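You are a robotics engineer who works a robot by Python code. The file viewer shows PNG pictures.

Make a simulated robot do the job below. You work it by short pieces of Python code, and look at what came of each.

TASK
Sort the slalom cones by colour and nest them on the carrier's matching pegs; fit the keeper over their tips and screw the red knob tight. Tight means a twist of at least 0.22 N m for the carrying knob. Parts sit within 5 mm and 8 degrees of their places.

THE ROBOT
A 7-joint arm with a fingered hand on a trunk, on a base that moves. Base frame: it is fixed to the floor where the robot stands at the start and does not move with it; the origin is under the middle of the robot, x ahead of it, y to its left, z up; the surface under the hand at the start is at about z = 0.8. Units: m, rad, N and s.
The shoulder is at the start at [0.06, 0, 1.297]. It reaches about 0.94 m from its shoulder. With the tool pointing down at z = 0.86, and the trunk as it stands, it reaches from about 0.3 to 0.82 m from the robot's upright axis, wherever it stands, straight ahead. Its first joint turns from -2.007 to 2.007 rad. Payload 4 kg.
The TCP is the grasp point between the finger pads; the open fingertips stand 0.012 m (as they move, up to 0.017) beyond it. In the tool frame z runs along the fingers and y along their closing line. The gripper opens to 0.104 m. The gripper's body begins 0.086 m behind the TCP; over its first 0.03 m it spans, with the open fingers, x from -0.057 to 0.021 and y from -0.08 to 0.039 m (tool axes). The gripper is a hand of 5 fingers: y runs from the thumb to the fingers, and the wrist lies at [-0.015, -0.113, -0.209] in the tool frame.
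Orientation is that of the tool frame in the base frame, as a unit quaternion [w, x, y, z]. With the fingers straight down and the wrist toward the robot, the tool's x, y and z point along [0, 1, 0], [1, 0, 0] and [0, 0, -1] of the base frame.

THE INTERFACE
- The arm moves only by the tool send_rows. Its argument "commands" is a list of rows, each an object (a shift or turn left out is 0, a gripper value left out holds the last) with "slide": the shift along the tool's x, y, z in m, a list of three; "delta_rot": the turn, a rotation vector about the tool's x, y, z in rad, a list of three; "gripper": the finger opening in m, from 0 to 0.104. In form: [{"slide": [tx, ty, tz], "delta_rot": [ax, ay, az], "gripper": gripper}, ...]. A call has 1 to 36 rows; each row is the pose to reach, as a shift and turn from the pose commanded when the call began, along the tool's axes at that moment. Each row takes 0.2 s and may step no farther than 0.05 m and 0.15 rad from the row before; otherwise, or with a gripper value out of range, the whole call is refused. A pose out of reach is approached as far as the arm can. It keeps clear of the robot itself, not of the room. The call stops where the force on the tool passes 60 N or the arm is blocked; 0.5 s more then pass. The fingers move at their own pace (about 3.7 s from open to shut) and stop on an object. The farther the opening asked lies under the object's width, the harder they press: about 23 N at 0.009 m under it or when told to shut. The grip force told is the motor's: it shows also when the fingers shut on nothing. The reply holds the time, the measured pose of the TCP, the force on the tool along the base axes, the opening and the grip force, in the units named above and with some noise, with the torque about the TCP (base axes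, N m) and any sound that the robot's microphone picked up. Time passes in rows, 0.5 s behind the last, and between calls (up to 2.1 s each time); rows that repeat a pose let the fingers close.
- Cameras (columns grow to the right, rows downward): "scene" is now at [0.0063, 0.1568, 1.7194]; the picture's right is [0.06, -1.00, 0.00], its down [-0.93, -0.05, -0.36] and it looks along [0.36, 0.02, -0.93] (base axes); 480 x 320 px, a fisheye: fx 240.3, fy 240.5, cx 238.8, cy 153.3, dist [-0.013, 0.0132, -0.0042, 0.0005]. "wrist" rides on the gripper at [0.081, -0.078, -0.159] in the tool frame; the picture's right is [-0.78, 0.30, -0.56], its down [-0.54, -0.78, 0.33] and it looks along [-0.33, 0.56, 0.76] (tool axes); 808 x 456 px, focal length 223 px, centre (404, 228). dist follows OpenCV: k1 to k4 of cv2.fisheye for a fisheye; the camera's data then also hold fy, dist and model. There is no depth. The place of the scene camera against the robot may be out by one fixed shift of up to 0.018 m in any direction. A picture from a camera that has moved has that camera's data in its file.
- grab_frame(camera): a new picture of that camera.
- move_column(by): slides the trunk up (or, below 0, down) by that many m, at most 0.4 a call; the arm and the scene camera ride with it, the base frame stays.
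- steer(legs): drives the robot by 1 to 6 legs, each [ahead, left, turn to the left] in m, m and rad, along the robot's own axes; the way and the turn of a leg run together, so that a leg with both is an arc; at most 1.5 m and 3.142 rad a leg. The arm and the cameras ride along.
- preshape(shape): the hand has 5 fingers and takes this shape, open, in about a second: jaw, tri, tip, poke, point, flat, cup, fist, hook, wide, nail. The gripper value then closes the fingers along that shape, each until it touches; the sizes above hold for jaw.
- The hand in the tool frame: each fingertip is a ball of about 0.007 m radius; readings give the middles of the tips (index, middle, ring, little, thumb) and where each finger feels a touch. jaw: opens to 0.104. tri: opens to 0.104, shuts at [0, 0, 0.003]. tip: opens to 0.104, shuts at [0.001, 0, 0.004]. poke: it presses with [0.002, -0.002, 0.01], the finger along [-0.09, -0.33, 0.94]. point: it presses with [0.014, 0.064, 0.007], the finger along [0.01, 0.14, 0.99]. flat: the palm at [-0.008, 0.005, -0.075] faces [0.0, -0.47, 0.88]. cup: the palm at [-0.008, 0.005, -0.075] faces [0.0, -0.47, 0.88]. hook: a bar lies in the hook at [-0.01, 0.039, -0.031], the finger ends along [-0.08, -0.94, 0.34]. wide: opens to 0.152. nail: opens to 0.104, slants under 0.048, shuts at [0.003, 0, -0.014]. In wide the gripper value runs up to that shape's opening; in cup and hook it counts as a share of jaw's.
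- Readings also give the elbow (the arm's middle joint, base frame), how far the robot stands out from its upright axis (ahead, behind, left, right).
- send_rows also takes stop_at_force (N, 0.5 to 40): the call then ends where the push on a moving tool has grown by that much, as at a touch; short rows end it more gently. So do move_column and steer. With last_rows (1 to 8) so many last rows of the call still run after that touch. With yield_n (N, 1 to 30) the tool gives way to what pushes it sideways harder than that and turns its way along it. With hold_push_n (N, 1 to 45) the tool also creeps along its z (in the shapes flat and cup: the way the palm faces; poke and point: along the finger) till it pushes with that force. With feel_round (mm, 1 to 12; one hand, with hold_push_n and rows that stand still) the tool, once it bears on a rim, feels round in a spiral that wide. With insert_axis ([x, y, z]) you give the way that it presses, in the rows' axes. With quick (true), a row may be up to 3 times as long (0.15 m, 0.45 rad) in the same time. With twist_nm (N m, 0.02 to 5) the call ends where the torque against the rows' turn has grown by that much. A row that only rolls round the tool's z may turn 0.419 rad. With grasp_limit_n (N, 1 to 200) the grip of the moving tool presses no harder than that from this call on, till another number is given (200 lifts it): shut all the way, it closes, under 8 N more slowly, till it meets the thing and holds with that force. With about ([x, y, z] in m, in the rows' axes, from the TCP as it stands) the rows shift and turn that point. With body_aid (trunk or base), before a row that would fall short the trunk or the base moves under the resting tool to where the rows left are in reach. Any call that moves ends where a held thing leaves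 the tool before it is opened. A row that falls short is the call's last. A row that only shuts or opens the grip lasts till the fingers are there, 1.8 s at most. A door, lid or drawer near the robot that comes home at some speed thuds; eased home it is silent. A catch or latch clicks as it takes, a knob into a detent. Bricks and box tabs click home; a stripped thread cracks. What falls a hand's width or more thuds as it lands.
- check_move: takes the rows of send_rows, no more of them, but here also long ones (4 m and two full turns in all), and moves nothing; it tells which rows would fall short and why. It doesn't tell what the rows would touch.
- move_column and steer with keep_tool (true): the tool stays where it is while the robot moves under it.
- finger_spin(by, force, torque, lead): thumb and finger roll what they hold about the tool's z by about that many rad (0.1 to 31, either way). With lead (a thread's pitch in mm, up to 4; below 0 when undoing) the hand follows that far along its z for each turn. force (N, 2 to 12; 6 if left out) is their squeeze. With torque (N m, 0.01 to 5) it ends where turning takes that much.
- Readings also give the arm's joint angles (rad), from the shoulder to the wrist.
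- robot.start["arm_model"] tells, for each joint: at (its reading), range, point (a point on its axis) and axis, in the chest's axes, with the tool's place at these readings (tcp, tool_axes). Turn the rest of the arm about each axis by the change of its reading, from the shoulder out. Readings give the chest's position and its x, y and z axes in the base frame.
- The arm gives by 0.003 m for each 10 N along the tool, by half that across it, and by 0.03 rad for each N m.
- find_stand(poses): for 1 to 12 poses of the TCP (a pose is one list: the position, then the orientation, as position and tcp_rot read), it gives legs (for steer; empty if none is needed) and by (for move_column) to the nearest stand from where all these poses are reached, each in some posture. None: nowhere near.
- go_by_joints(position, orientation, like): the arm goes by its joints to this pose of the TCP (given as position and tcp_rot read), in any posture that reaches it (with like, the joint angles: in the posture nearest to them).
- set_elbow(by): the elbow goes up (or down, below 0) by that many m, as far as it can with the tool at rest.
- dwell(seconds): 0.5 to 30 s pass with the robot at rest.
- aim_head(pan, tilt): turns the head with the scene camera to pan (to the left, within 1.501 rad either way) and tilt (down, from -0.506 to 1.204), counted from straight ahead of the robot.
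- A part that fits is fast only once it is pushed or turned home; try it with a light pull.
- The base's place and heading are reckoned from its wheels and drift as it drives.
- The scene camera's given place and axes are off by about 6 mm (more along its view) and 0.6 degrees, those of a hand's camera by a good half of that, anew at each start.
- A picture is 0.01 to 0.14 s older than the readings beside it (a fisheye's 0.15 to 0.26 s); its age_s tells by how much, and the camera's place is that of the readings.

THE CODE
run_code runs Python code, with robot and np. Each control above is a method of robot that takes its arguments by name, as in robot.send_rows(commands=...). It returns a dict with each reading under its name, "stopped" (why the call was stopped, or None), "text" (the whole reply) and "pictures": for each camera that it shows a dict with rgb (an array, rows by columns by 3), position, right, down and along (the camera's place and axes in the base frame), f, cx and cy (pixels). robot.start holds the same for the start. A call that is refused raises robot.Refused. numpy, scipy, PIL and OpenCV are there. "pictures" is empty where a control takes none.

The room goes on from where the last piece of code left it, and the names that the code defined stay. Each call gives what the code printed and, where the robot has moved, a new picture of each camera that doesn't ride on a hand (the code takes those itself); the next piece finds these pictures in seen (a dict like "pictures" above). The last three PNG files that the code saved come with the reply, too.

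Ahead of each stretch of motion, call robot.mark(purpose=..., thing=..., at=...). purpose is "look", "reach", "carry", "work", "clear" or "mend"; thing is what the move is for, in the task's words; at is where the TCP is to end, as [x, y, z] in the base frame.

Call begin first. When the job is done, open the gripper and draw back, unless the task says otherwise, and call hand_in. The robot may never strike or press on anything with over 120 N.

Request:
begin()

```text
The code runs in /workdir/runs/start0.
time_s: 0.0
position: [0.4572, -0.1245, 1.0881]
tcp_rot: [0.0, 0.707, 0.707, 0.0]
force: [0.0, -0.8, 0.5]
wrist_torque: [-0.01, 0.02, 0.0]
width: 0.1037
finger_force: 0.0
shape: jaw
fingertips: [[0.0057, 0.0575, 0.0023], [-0.0111, 0.0583, 0.0045], [-0.028, 0.0588, 0.0001], [-0.043, 0.0572, -0.0188], [0.0005, -0.059, 0.0022]]
joint angles: [0.494, 0.466, 0.042, 2.21, -1.124, -0.281, 0.724]
elbow: [0.1978, -0.0745, 1.6095]
trunk travel left (down, up): [-0.877, 0.113]
robot x, y, heading: [-0.0008, 0.0013, 0.001]
stands out: [0.533, 0.276, 0.276, 0.276]
chest position: [0.0016, -0.0004, 1.2975]
chest axes: [[1.0, 0.0, -0.0011], [0.0, 1.0, -0.0001], [0.0011, 0.0001, 1.0]]
head pan, tilt: [0.058, 1.201]
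at 0 s; pictures: scene
```

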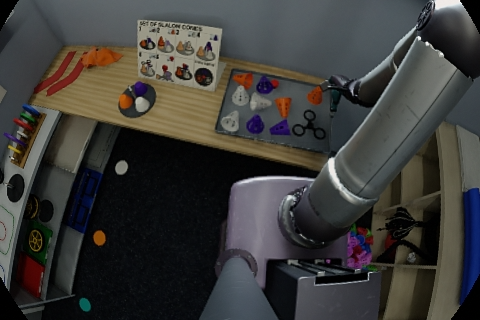

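```python
from PIL import Image
import cv2, json
print(robot.start.keys())
print(robot.start['arm_model'])
s=robot.grab_frame(camera='scene'); w=robot.grab_frame(camera='wrist')
S0=s['pictures']['scene']; W0=w['pictures']['wrist']
for p in (S0,W0): print({k:v for k,v in p.items() if k!='rgb'})
def save(p,name,box=None,k=3):
    im=Image.fromarray(np.asarray(p['rgb'] if isinstance(p,dict) else p).astype(np.uint8))
    if box: im=im.crop(box)
    im=im.resize((int(im.width*k),int(im.height*k)),Image.BICUBIC); im.save(name)
save(S0,'s.png',(100,0,360,170),5)
save(W0,'w.png',None,2)
```

```text
dict_keys(['stopped', 'text', 'time_s', 'position', 'tcp_rot', 'force', 'wrist_torque', 'width', 'finger_force', 'shape', 'fingertips', 'joint angles', 'elbow', 'trunk travel left (down, up)', 'robot x, y, heading', 'stands out', 'chest position', 'chest axes', 'head pan, tilt', 'pictures', 'arm_model'])
{'at': [0.4941, 0.46513, 0.04189, 2.20871, -1.12469, -0.281, 0.72396], 'range': [[-1.95477, 1.95477], [-0.31416, 2.70526], [-2.56563, 2.56563], [0.03491, 2.6529], [-2.86234, 2.86234], [-2.00713, 2.00713], [-3.00197, 3.00197]], 'point': [[0.0587, -0.0001, -0.0998], [0.0586, -0.0002, 0.0002], [0.0999, -0.0225, 0.0941], [0.1964, -0.0746, 0.3131], [0.2427, -0.0952, 0.2133], [0.3411, -0.1389, 0.001], [0.3833, -0.1389, -0.0549]], 'axis': [[0.0011, 0.0001, -1.0], [0.4742, 0.8804, 0.0006], [0.3939, -0.2128, 0.8942], [0.4408, 0.8974, 0.0194], [0.4133, -0.1837, -0.8919], [-0.5286, 0.7491, -0.3993], [0.6028, 0.0, -0.7979]], 'slides': [False, False, False, False, False, False, False], 'tcp': [0.4548, -0.1239, -0.2081], 'tool_axes': [[-0.0001, 1.0, 0.0], [1.0, 0.0001, 0.0012], [0.0012, 0.0, -1.0]]}
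{'position': array([0.0063, 0.1568, 1.7194]), 'right': array([ 5.780e-02, -9.983e-01,  1.000e-04]), 'down': array([-0.9309, -0.0539, -0.3613]), 'along': array([ 0.3607,  0.0208, -0.9324]), 'f': 240.3, 'cx': 238.8, 'cy': 153.3, 'fy': 240.5, 'dist': array([-0.013 ,  0.0132, -0.0042,  0.0005]), 'model': 'fisheye', 'age_s': 0.185}
{'position': array([ 0.379 , -0.0418,  1.2466]), 'right': array([ 0.2967, -0.7756,  0.5571]), 'down': array([-0.7767, -0.5354, -0.3318]), 'along': array([ 0.5556, -0.3343, -0.7613]), 'f': 223.0, 'cx': 404.0, 'cy': 228.0, 'age_s': 0.042}
at 0 s; pictures: s.png, w.png
```

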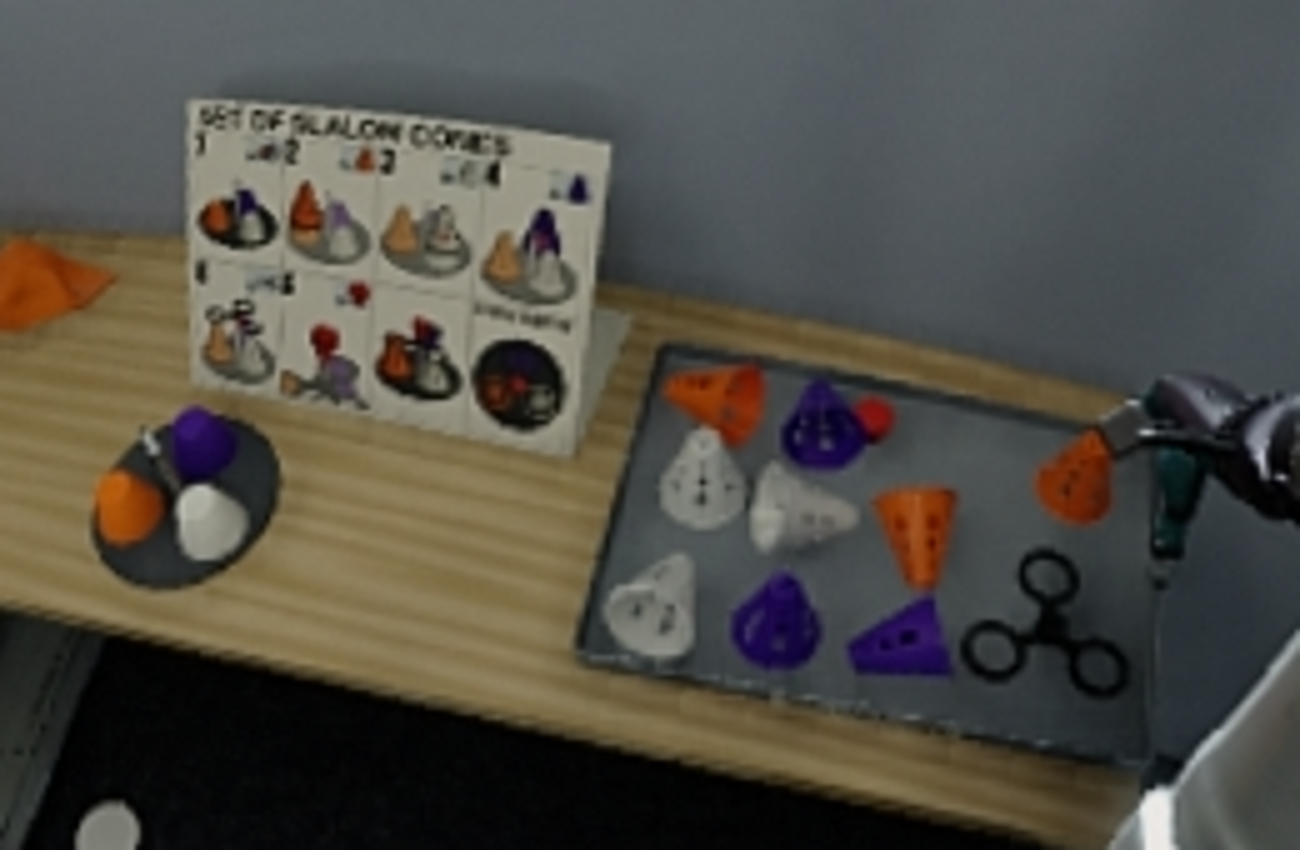

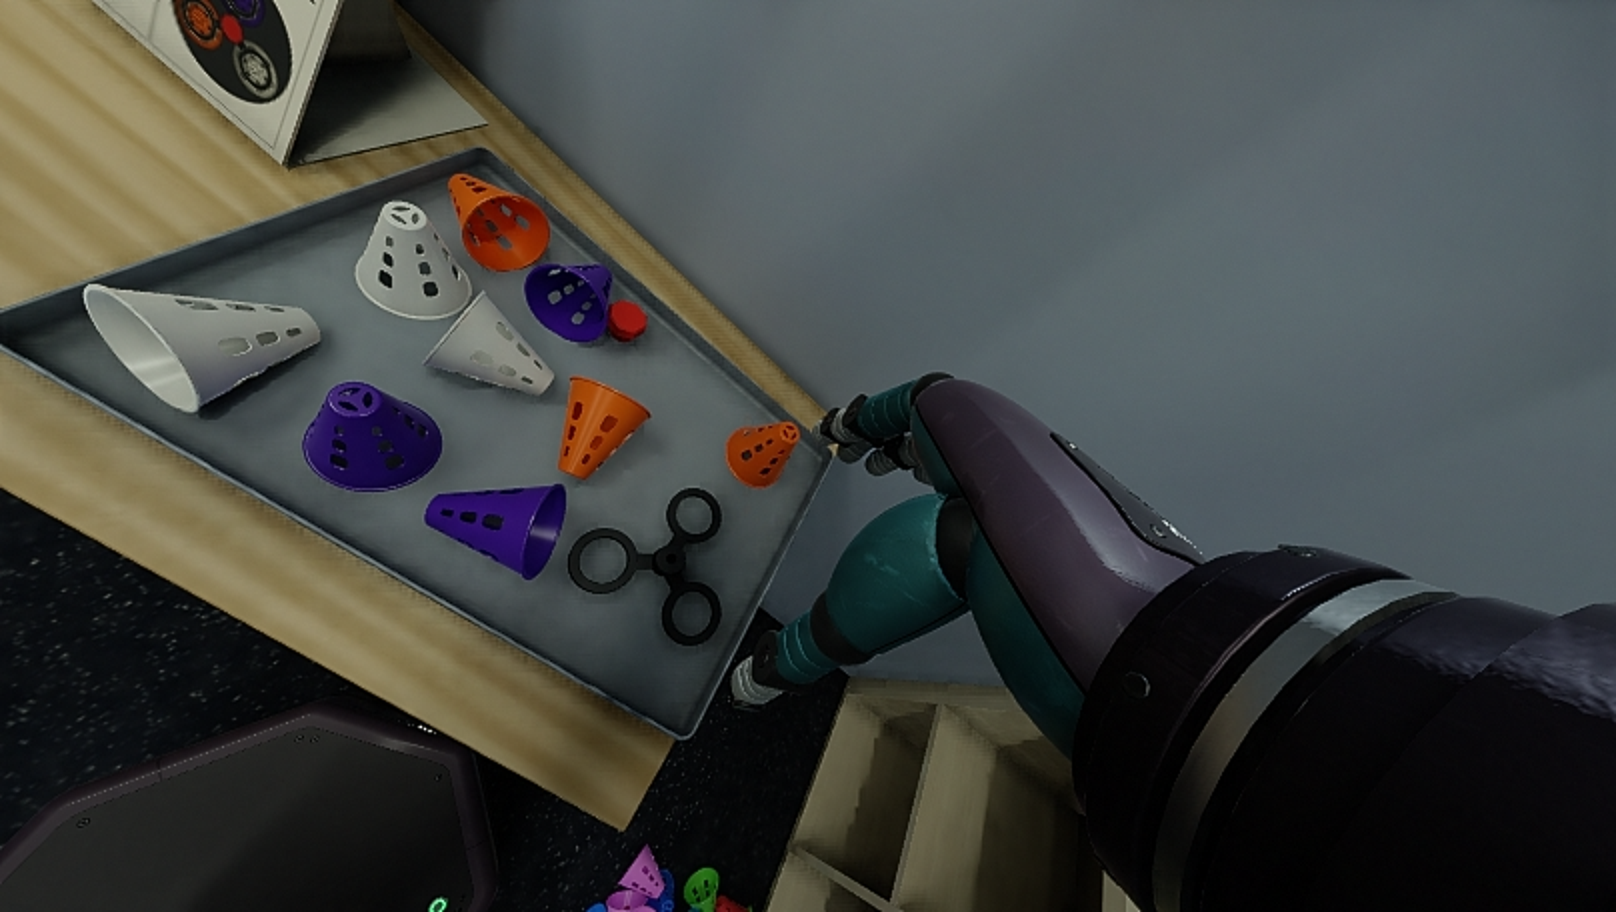

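```python
from scipy.spatial.transform import Rotation as Rot
def avg(cam,n=8):
    ps=[robot.grab_frame(camera=cam)['pictures'][cam] for i in range(n)]
    p=dict(ps[-1]); p['rgb']=np.mean([np.asarray(q['rgb'],float) for q in ps],0)
    for k in ('position','right','down','along'): p[k]=np.mean([q[k] for q in ps],0)
    return p
S0=avg('scene',16); W0=avg('wrist',8)
def ray(p,u,v):
    if p.get('model')=='fisheye':
        K=np.array([[p['f'],0,p['cx']],[0,p['fy'],p['cy']],[0,0,1]])
        x,y=cv2.fisheye.undistortPoints(np.array([[[u,v]]],float),K,np.array(p['dist'],float))[0,0]
    else: x,y=(u-p['cx'])/p['f'],(v-p['cy'])/p['f']
    d=x*np.array(p['right'])+y*np.array(p['down'])+np.array(p['along'])
    return d/np.linalg.norm(d)
def onz(p,u,v,z):
    d=ray(p,u,v); o=np.array(p['position']); return o+d*(z-o[2])/d[2]
def proj(p,X):
    X=np.atleast_2d(X)-np.array(p['position'])
    c=np.stack([X@p['right'],X@p['down'],X@p['along']],1)
    if p.get('model')=='fisheye':
        r=np.hypot(c[:,0],c[:,1]); th=np.arctan2(r,c[:,2]); k=p['dist']
        td=th*(1+k[0]*th**2+k[1]*th**4+k[2]*th**6+k[3]*th**8)
        return np.stack([p['cx']+p['f']*td*c[:,0]/r,p['cy']+p['fy']*td*c[:,1]/r],1)
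    return np.stack([p['cx']+p['f']*c[:,0]/c[:,2],p['cy']+p['f']*c[:,1]/c[:,2]],1)
def tri(obs):
    A=np.zeros((3,3));b=np.zeros(3)
    for p,u,v in obs:
        d=ray(p,u,v);M=np.eye(3)-np.outer(d,d);A+=M;b+=M@np.array(p['position'])
    X=np.linalg.solve(A,b)
    return X,[np.round(proj(p,X)[0]-[u,v],1) for p,u,v in obs]
def save(p,name,box=None,k=3,gain=1.0,gamma=1.0):
    a=np.asarray(p['rgb'] if isinstance(p,dict) else p,float)
    a=255*np.clip(a*gain/255,0,1)**gamma
    im=Image.fromarray(a.astype(np.uint8))
    if box: im=im.crop(box)
    im=im.resize((int(im.width*k),int(im.height*k)),Image.LANCZOS); im.save(name)
np.set_printoptions(precision=4,suppress=True)
save(S0,'s.png',(110,10,230,125),9,gamma=0.8)
save(W0,'w.png',(30,60,430,380),4,gamma=0.7)
save(S0,'s2.png',(210,60,340,160),10,gamma=0.8)
print(robot.grab_frame(camera='scene')['text'])
```

```text
taken
at 0 s; pictures: s.png, w.png, s2.png
```

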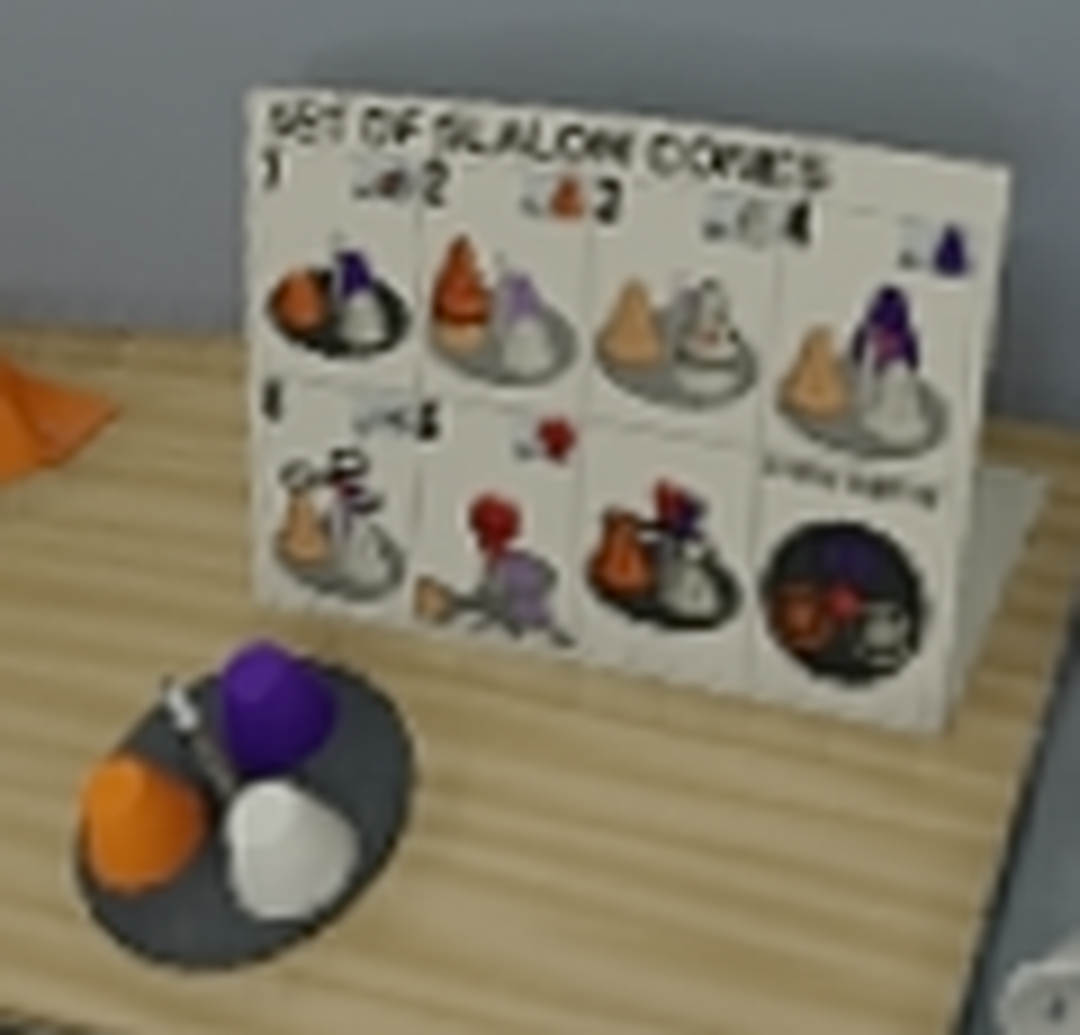

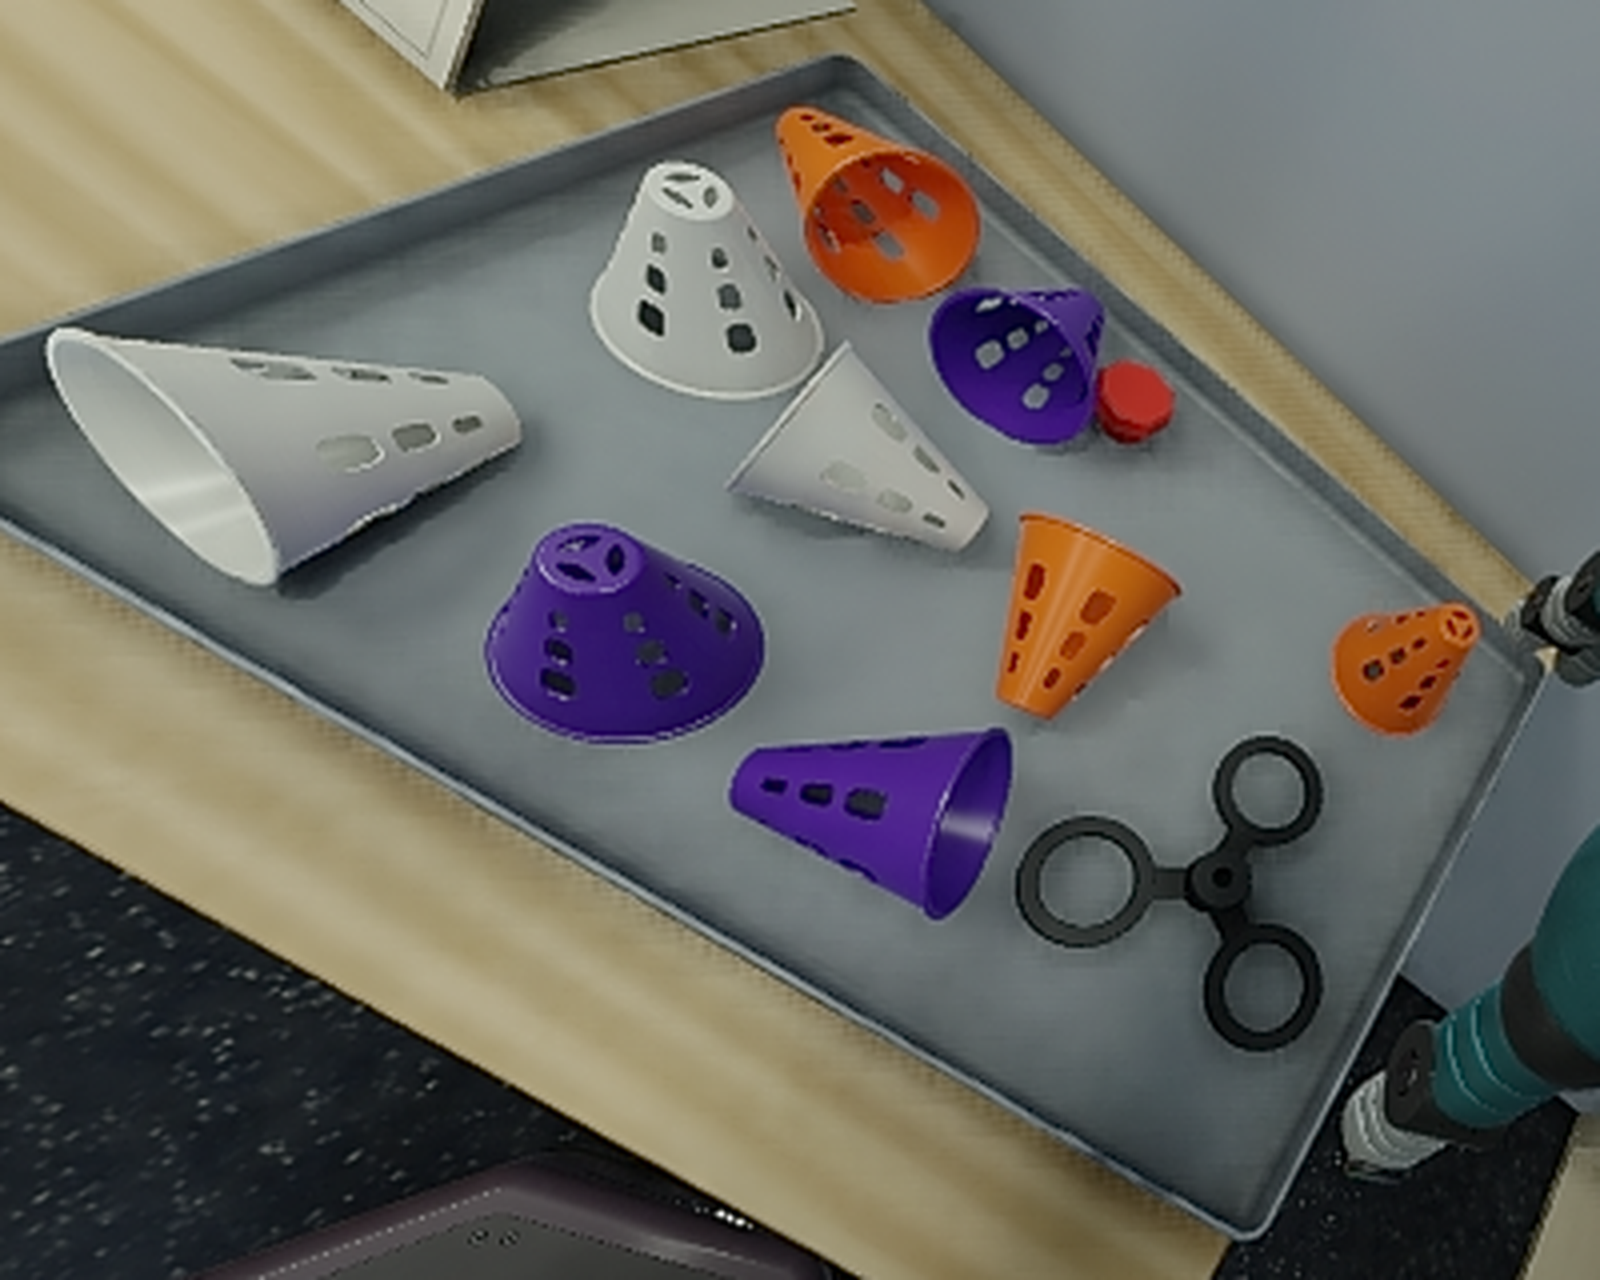

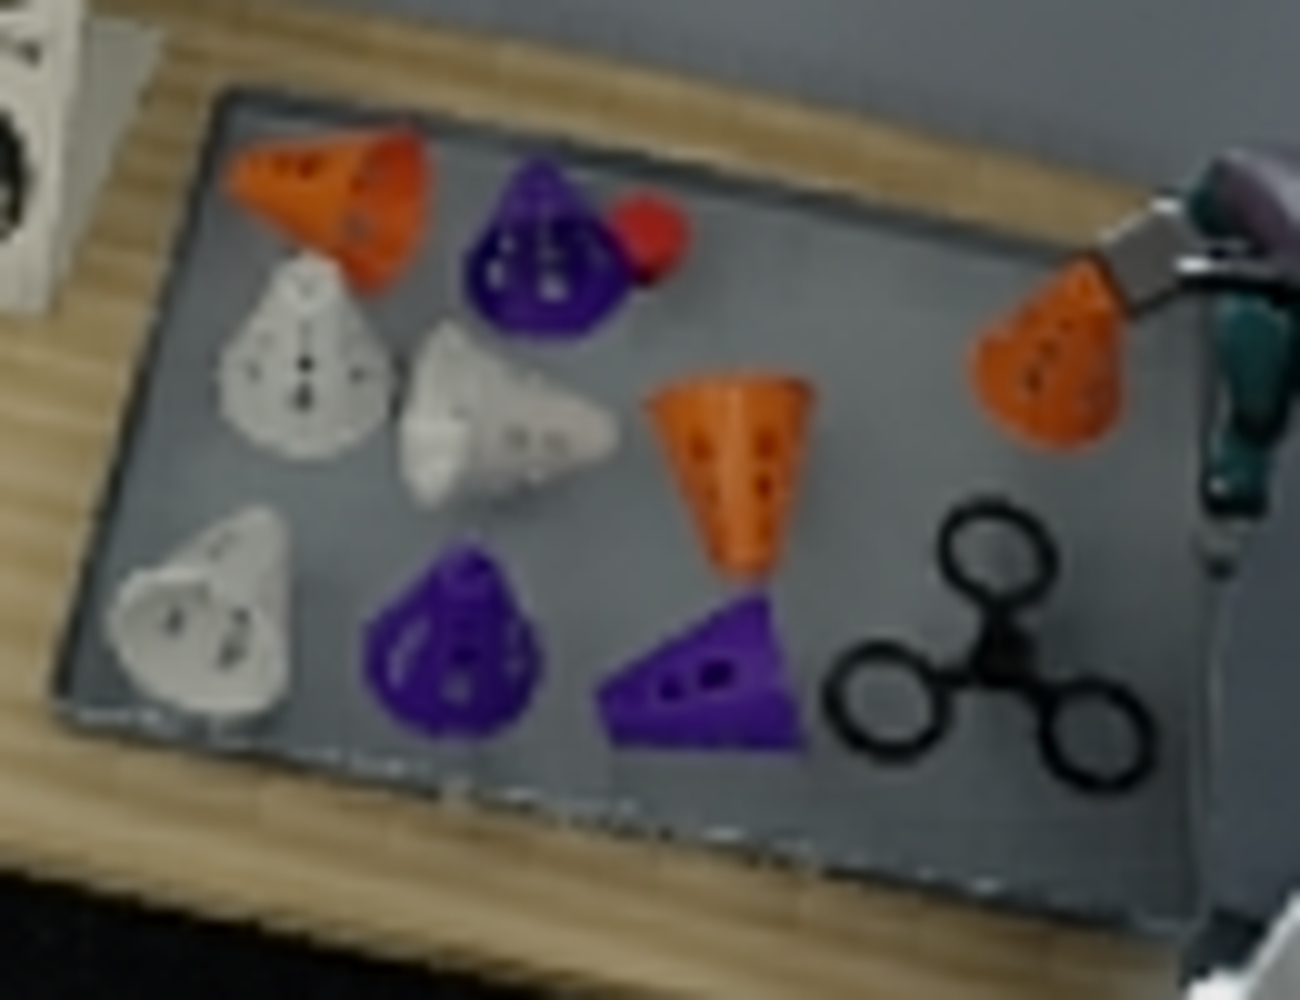

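```python
Wc=lambda x,y:(W0,30+x/4,60+y/4)
Sc=lambda x,y:(S0,210+x/10-.5,60+y/10-.5)
F={'ringA':[Wc(1085,880),Sc(888,700)],'ringB':[Wc(1267,790),Sc(997,553)],'ringC':[Wc(1262,986),Sc(1098,735)],
'hub':[Wc(1222,877),Sc(1005,648)],'knob':[Wc(1137,397),Sc(648,232)],'wtop':[Wc(688,190),Sc(310,283)],'ptop':[Wc(587,557),Sc(468,570)],'otop':[Wc(1460,625),Sc(1090,283)],
'tray_fl':[Wc(838,55),Sc(228,90)],'tray_nr':[Wc(1255,1237),Sc(1192,930)],'sheet':[Wc(452,92),Sc(48,315)]}
for k,o in F.items(): print(k,*tri(o))
S1=lambda x,y:(S0,110+x/9-.5,10+y/9-.5)
for k,(x,y,z) in {'o':(125,785,.86),'w':(265,812,.86),'p':(260,672,.86),'post':(172,690,.92),'postb':(240,800,.81),'L':(75,860,.805),'R':(415,770,.805),'N':(200,968,.8),'F':(310,655,.805),'sheetL':(255,605,.8),'sheetR':(945,735,.8)}.items(): print(k,onz(*S1(x,y),z))
for u,v in [(30,104),(120,128),(240,153),(320,170),(65,46),(130,47),(230,59),(320,79)]: print(u,v,onz(S0,u,v,.8))
```

```text
ringA [ 0.4738 -0.0759  0.8227] [array([-1.9, -2.8]), array([1.2, 0.7])]
ringB [ 0.544  -0.126   0.8366] [array([-1.7, -2.2]), array([1.1, 0.5])]
ringC [ 0.4619 -0.1662  0.8329] [array([-2.1, -1.3]), array([1. , 0.1])]
hub [ 0.4963 -0.1255  0.8383] [array([-2., -2.]), array([1.1, 0.4])]
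knob [0.7174 0.0292 0.8147] [array([ 1.4, -2.5]), array([0. , 1.3])]
wtop [0.6268 0.1847 0.8779] [array([ 1.8, -4.1]), array([0.1, 1.5])]
ptop [0.4848 0.1112 0.8832] [array([ 0. , -5.4]), array([0.8, 1.5])]
otop [ 0.696  -0.1848  0.8379] [array([-0.5, -2.4]), array([0.8, 0.9])]
tray_fl [0.7825 0.2341 0.8235] [array([ 2.4, -3.3]), array([-0.2,  1.6])]
tray_nr [ 0.3728 -0.202   0.8402] [array([-4.3, -1.4]), array([ 1.7, -0.2])]
sheet [0.6562 0.3077 0.8004] [array([ 2.1, -5.6]), array([0.3, 2.1])]
o [0.5942 0.7391 0.86  ]
w [0.5752 0.6485 0.86  ]
p [0.6661 0.678  0.86  ]
post [0.6108 0.6896 0.92  ]
postb [0.6165 0.695  0.81  ]
L [0.5822 0.7936 0.805 ]
R [0.6381 0.5962 0.805 ]
N [0.5166 0.6955 0.8   ]
F [0.7194 0.6823 0.805 ]
sheetL [0.7626 0.733  0.8   ]
sheetR [0.6677 0.3094 0.8   ]
30 104 [0.6249 1.5449 0.8   ]
120 128 [0.4572 0.7442 0.8   ]
240 153 [0.3636 0.1725 0.8   ]
320 170 [ 0.3071 -0.1645  0.8   ]
65 46 [1.1173 1.4765 0.8   ]
130 47 [1.0029 0.8646 0.8   ]
230 59 [0.8807 0.2529 0.8   ]
320 79 [ 0.79   -0.2115  0.8   ]
at 0 s; pictures: none, as the robot has not moved
```

```python
from scipy.optimize import least_squares
from scipy.ndimage import map_coordinates, gaussian_filter
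from scipy.spatial import ConvexHull
from PIL import ImageDraw
def circ(c,a,r,n=72):
    a=np.array(a,float); a/=np.linalg.norm(a)
    u=np.cross(a,[0.3,0.9,0.1]);u/=np.linalg.norm(u);v=np.cross(a,u)
    t=np.linspace(0,2*np.pi,n,endpoint=False)
    return np.array(c)+r*(np.outer(np.cos(t),u)+np.outer(np.sin(t),v))
def cone_pose(q,D,z0):
    R,r,H=D
    if len(q)==2: return np.array([q[0],q[1],z0]),np.array([0,0,1.])
    al=np.arctan2(R-r,H)
    a=np.array([np.cos(q[2])*np.cos(al),np.sin(q[2])*np.cos(al),-np.sin(al)])
    return np.array([q[0],q[1],z0+R*np.cos(al)]),a
def sil(p,b,a,D):
    P=proj(p,np.vstack([circ(b,a,D[0]),circ(b+a*D[2],a,D[1])]))
    return P[ConvexHull(P).vertices]
def sdist(poly,pts):
    e=np.roll(poly,-1,0)-poly; n=np.stack([e[:,1],-e[:,0]],1); n/=np.linalg.norm(n,axis=1)[:,None]+1e-12
    return ((pts[:,None,:]-poly[None])*n[None]).sum(2).max(1)
def resamp(poly,n=80):
    P=np.vstack([poly,poly[:1]]);s=np.r_[0,np.cumsum(np.linalg.norm(np.diff(P,axis=0),axis=1))]
    t=np.linspace(0,s[-1],n,endpoint=False)
    Q=np.stack([np.interp(t,s,P[:,0]),np.interp(t,s,P[:,1])],1)
    e=np.roll(Q,-1,0)-np.roll(Q,1,0);N=np.stack([e[:,1],-e[:,0]],1);N/=np.linalg.norm(N,axis=1)[:,None]
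    return Q,N
def edges(p,poly,w=4,n=80,thr=4):
    Q,N=resamp(poly,n); ts=np.arange(-w,w+.01,.25)
    X=Q[:,None]+N[:,None]*ts[None,:,None]
    im=np.asarray(p['rgb'],float)
    V=np.stack([map_coordinates(gaussian_filter(im[...,c],.6),[X[...,1]-.5,X[...,0]-.5],order=1,mode='nearest') for c in range(3)],-1)
    G=np.linalg.norm(V[:,4:]-V[:,:-4],axis=2); G2=G*np.exp(-(ts[2:-2]/(1.5*w))**2)
    i=G2.argmax(1); ok=G.max(1)>thr
    E=X[np.arange(len(Q)),i+2]
    ok&=(E[:,0]>2)&(E[:,1]>2)&(E[:,0]<im.shape[1]-2)&(E[:,1]<im.shape[0]-2)
    return E[ok]
def overlay(p,polys,name,box=None,k=3,gamma=.7,pts=None):
    save(p,name,box,k,gamma=gamma); im=Image.open(name); d=ImageDraw.Draw(im); o=np.array(box[:2]) if box else np.zeros(2)
    for P in polys:
        P=(np.vstack([P,P[:1]])-o)*k; d.line([tuple(x) for x in P],fill=(0,255,0),width=1)
    if pts is not None:
        for x in (np.array(pts)-o)*k: d.ellipse([x[0]-2,x[1]-2,x[0]+2,x[1]+2],fill=(255,255,0))
    im.save(name)
z0=0.803; D=[.038,.0125,.08]
init={'O1':((890,225),(800,125)),'P1':((1012,367),(1085,310)),'W2':((790,418),(972,525)),'O2':((1100,565),(1025,700)),'W1':((165,455),(500,410)),'P2':((965,822),(745,785)),'W3':((707,318),),'P3':((625,648),),'O3':((1392,672),)}
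C={}
for k,v in init.items():
    if len(v)==1: C[k]=onz(*Wc(*v[0]),z0)[:2]
    else:
        b=onz(*Wc(*v[0]),z0+.036);t=onz(*Wc(*v[1]),z0+.012); C[k]=np.r_[b[:2],np.arctan2(*(t-b)[[1,0]])]
keys=list(C)
def unpack(x):
    o={};i=3
    for k in keys: n=len(C[k]);o[k]=x[i:i+n];i+=n
    return x[:3],o
x=np.r_[D,np.concatenate([C[k] for k in keys])]
for w in (6,5,4,3,2,2):
    D,Cq=unpack(x); E={k:edges(W0,sil(W0,*cone_pose(Cq[k],D,z0),D),w) for k in keys}
    def res(x):
        D,Cq=unpack(x); return np.concatenate([sdist(sil(W0,*cone_pose(Cq[k],D,z0),D),E[k]) for k in keys])
    r=least_squares(res,x,loss='soft_l1',f_scale=.5,x_scale=.01); x=r.x
D,C=unpack(x); print(D,np.std(r.fun))
for k in keys:
    b,a=cone_pose(C[k],D,z0); print(k,b,b+a*D[2],np.degrees(C[k][2:]))
overlay(W0,[sil(W0,*cone_pose(C[k],D,z0),D) for k in keys],'w.png',(30,60,430,380),4)
overlay(S0,[sil(S0,*cone_pose(C[k],D,z0),D) for k in keys],'s2.png',(210,60,340,160),10)
for k,o in F.items(): print(k,onz(*o[0],0.806),onz(*o[0],0.825))
```

```text
[0.0382 0.0119 0.0796] 0.44789620185938966
O1 [0.6905 0.1478 0.8393] [0.7259 0.2146 0.8143] [62.0736]
P1 [0.6603 0.0718 0.8393] [0.7358 0.0763 0.8143] [3.3703]
W2 [0.5785 0.1194 0.8393] [0.5903 0.0447 0.8143] [-81.0485]
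O2 [ 0.6018 -0.0095  0.8393] [ 0.5269 -0.0198  0.8143] [-172.1817]
W1 [0.4579 0.2127 0.8393] [0.5302 0.1907 0.8143] [-16.9112]
P2 [ 0.4686 -0.0307  0.8393] [0.452  0.0431 0.8143] [102.6222]
W3 [0.6158 0.178  0.803 ] [0.6158 0.178  0.8826] []
P3 [0.4789 0.106  0.803 ] [0.4789 0.106  0.8826] []
O3 [ 0.6578 -0.1729  0.803 ] [ 0.6578 -0.1729  0.8826] []
ringA [ 0.4746 -0.0827  0.806 ] [ 0.4705 -0.081   0.825 ]
ringB [ 0.554  -0.1375  0.806 ] [ 0.5465 -0.1334  0.825 ]
ringC [ 0.4669 -0.1792  0.806 ] [ 0.4631 -0.1732  0.825 ]
hub [ 0.5039 -0.1375  0.806 ] [ 0.4985 -0.1334  0.825 ]
knob [0.716  0.0295 0.806 ] [0.7015 0.0264 0.825 ]
wtop [0.6655 0.2248 0.806 ] [0.6531 0.2133 0.825 ]
ptop [0.5001 0.1381 0.806 ] [0.4948 0.1303 0.825 ]
otop [ 0.7151 -0.1998  0.806 ] [ 0.7006 -0.193   0.825 ]
tray_fl [0.7875 0.2424 0.806 ] [0.7698 0.2302 0.825 ]
tray_nr [ 0.3725 -0.224   0.806 ] [ 0.3728 -0.2161  0.825 ]
sheet [0.6415 0.2973 0.806 ] [0.6301 0.2826 0.825 ]
at 0 s; pictures: w.png, s2.png
```

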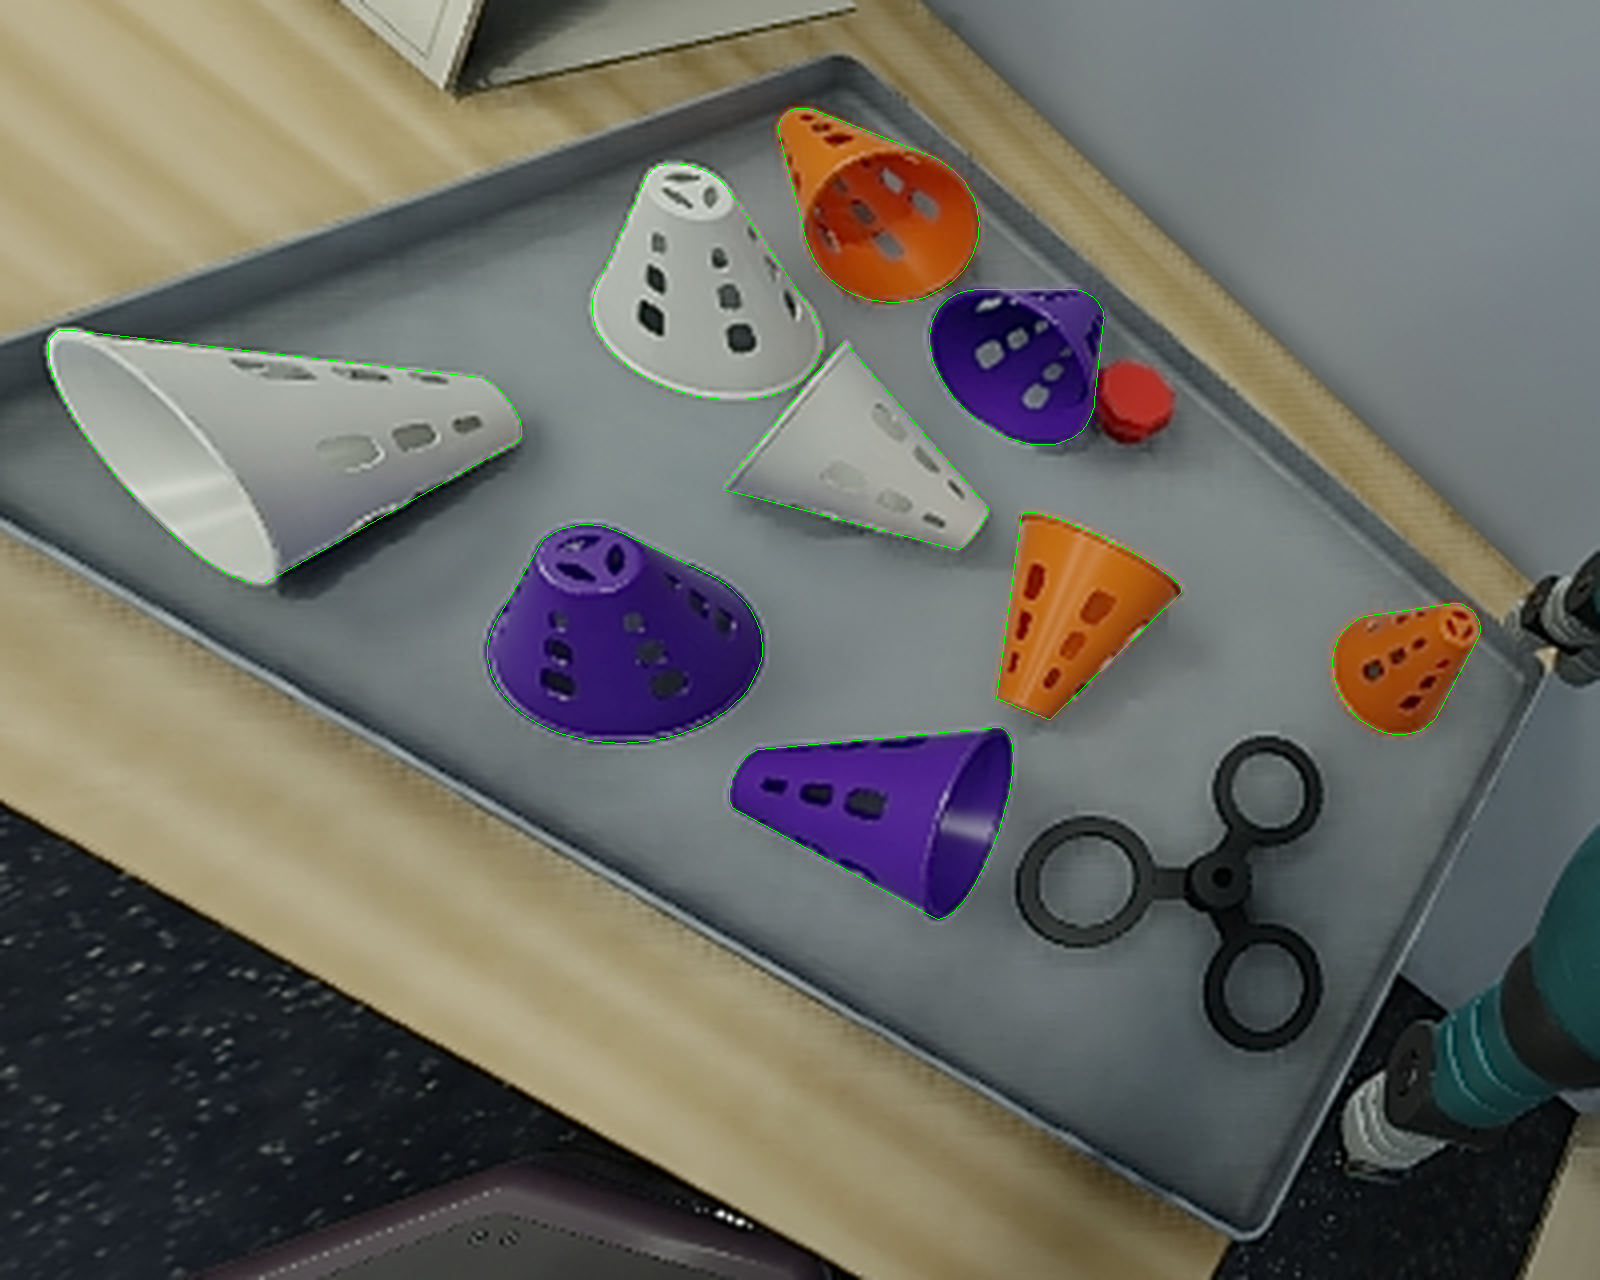

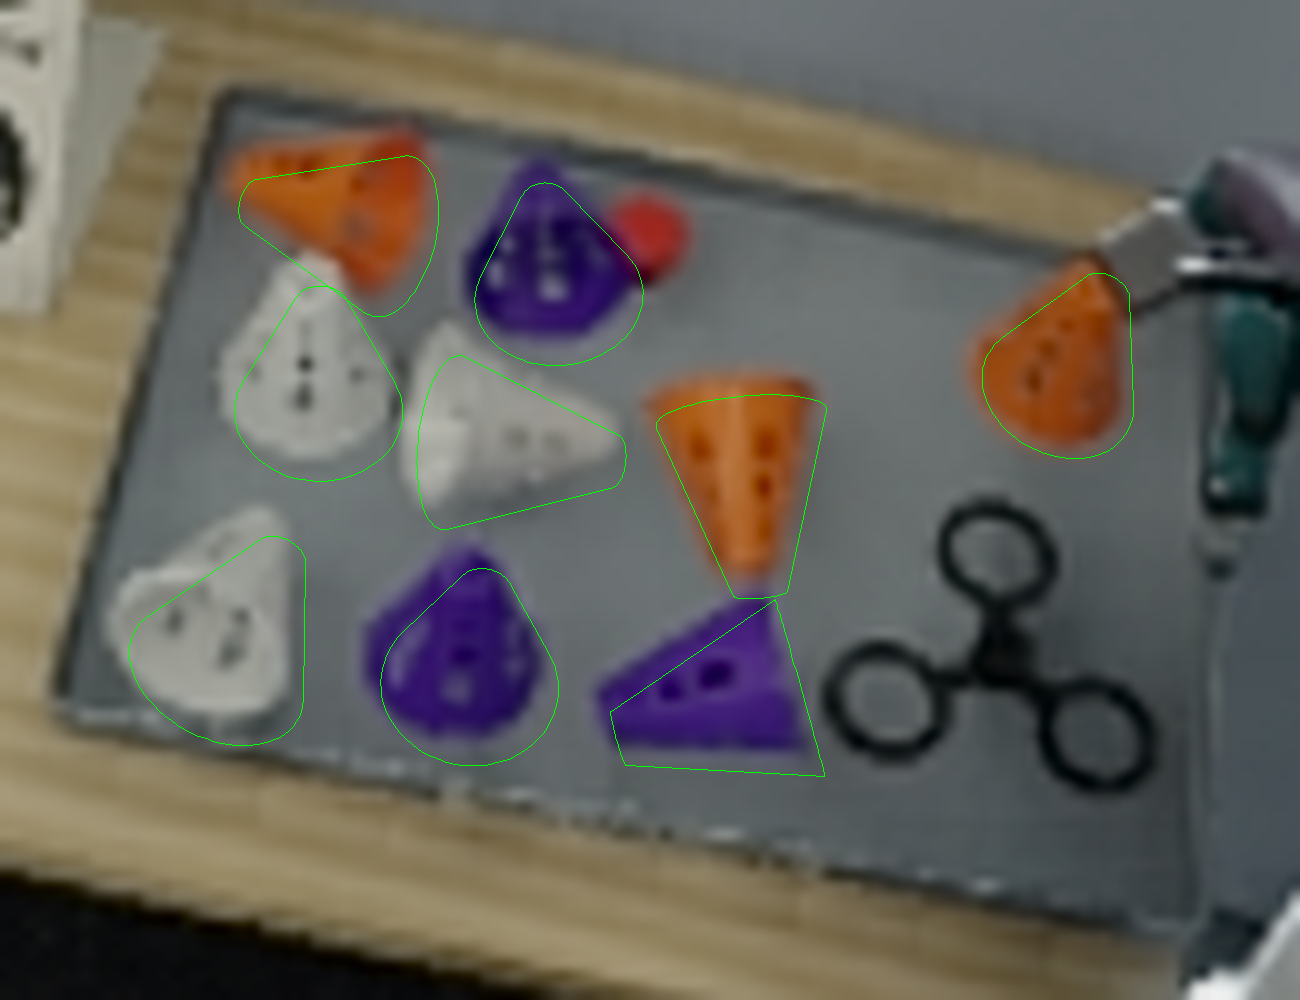

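```python
def corr(p,c):
    q=dict(p);R=Rot.from_rotvec(c[3:6]).as_matrix()
    q['position']=np.array(p['position'])+c[:3]
    for k in ('right','down','along'): q[k]=R@np.array(p[k])
    return q
cs=np.array([-.011,-.006,0,0,0,0.])
for w in (2,1.5,1.5):
    E={k:edges(S0,sil(corr(S0,cs),*cone_pose(C[k],D,z0),D),w,40,3) for k in keys}
    r=least_squares(lambda c:np.concatenate([sdist(sil(corr(S0,c),*cone_pose(C[k],D,z0),D),E[k]) for k in keys]+[c[:3]/.012*.7,c[3:]/.008*.7]),cs,loss='soft_l1',f_scale=.5,x_scale=.01);cs=r.x
print(cs,np.std(r.fun))
S0c=corr(S0,cs)
S1=lambda x,y:(S0c,110+x/9,10+y/9)
Sc=lambda x,y:(S0c,210+x/10,60+y/10)
for k,(x,y,z) in {'o':(125,785,.86),'w':(265,812,.86),'p':(260,672,.86),'post':(172,690,.92),'postb':(240,800,.81),'L':(75,860,.805),'R':(415,770,.805),'N':(200,968,.8),'F':(310,655,.805),'sheetL':(255,605,.8),'sheetR':(945,735,.8)}.items(): print(k,onz(*S1(x,y),z))
for z in (1.0,1.05,1.1): print('sheet top',onz(*S1(248,90),z),onz(*S1(1010,168),z))
for k,o in F.items(): print(k,*tri([o[0],(S0c,o[1][1]+.5,o[1][2]+.5)]))
print('bench back',onz(W0,200,5,.8),onz(W0,405,205,.8),'front',onz(W0,0,243,.8),onz(W0,311,415,.8))
print('stand back',onz(*Wc(857,10),.8))
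print(robot.start['text'])
save(W0,'w.png',(340,160,640,400),5,gamma=0.55)
save(S0,'s.png',None,3,gamma=0.6)
```

```text
[-0.0055  0.002  -0.007  -0.0168  0.0029  0.0108] 0.29064436107443636
o [0.5649 0.717  0.86  ]
w [0.5484 0.6294 0.86  ]
p [0.6363 0.6585 0.86  ]
post [0.5814 0.6696 0.92  ]
postb [0.5881 0.6744 0.81  ]
L [0.5526 0.7693 0.805 ]
R [0.6115 0.5787 0.805 ]
N [0.4907 0.674  0.8   ]
F [0.6888 0.6628 0.805 ]
sheetL [0.7297 0.712  0.8   ]
sheetR [0.6471 0.2985 0.8   ]
sheet top [0.9593 0.7293 1.    ] [0.8657 0.281  1.    ]
sheet top [0.8921 0.6893 1.05  ] [0.805  0.2724 1.05  ]
sheet top [0.8248 0.6492 1.1   ] [0.7443 0.2638 1.1   ]
ringA [ 0.4737 -0.0828  0.8094] [array([0.1, 0.2]), array([-0.1, -0.1])]
ringB [ 0.5511 -0.1363  0.8131] [array([0.1, 0.2]), array([-0.1, -0.1])]
ringC [ 0.4663 -0.179   0.8085] [array([0.3, 0.2]), array([-0.1, -0. ])]
hub [ 0.5008 -0.1356  0.8165] [array([0.2, 0.2]), array([-0.1, -0. ])]
knob [0.6957 0.0252 0.8331] [array([ 0.1, -0.1]), array([0., 0.])]
wtop [0.6145 0.1778 0.8832] [array([-0.2,  0.4]), array([-0. , -0.2])]
ptop [0.4784 0.1063 0.8829] [array([0. , 0.4]), array([-0.1, -0.1])]
otop [ 0.6974 -0.191   0.8299] [array([ 0. , -0.2]), array([0.1, 0.1])]
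tray_fl [0.7633 0.2252 0.833 ] [array([ 0.2, -0.2]), array([-0. ,  0.1])]
tray_nr [ 0.3728 -0.215   0.8209] [array([-1.4, -0.5]), array([ 0.6, -0. ])]
sheet [0.6432 0.2986 0.8051] [array([ 0.3, -0.6]), array([0. , 0.2])]
bench back [0.8835 0.3912 0.8   ] [ 0.7716 -0.216   0.8   ] front [0.3705 0.216  0.8   ] [ 0.3019 -0.2033  0.8   ]
stand back [0.8282 0.2604 0.8   ]
time_s: 0.0
position: [0.4572, -0.1245, 1.0881]
tcp_rot: [0.0, 0.707, 0.707, 0.0]
force: [0.0, -0.8, 0.5]
wrist_torque: [-0.01, 0.02, 0.0]
width: 0.1037
finger_force: 0.0
shape: jaw
fingertips: [[0.0057, 0.0575, 0.0023], [-0.0111, 0.0583, 0.0045], [-0.028, 0.0588, 0.0001], [-0.043, 0.0572, -0.0188], [0.0005, -0.059, 0.0022]]
joint angles: [0.494, 0.466, 0.042, 2.21, -1.124, -0.281, 0.724]
elbow: [0.1978, -0.0745, 1.6095]
trunk travel left (down, up): [-0.877, 0.113]
robot x, y, heading: [-0.0008, 0.0013, 0.001]
stands out: [0.533, 0.276, 0.276, 0.276]
chest position: [0.0016, -0.0004, 1.2975]
chest axes: [[1.0, 0.0, -0.0011], [0.0, 1.0, -0.0001], [0.0011, 0.0001, 1.0]]
head pan, tilt: [0.058, 1.201]
at 0 s; pictures: w.png, s.png
```

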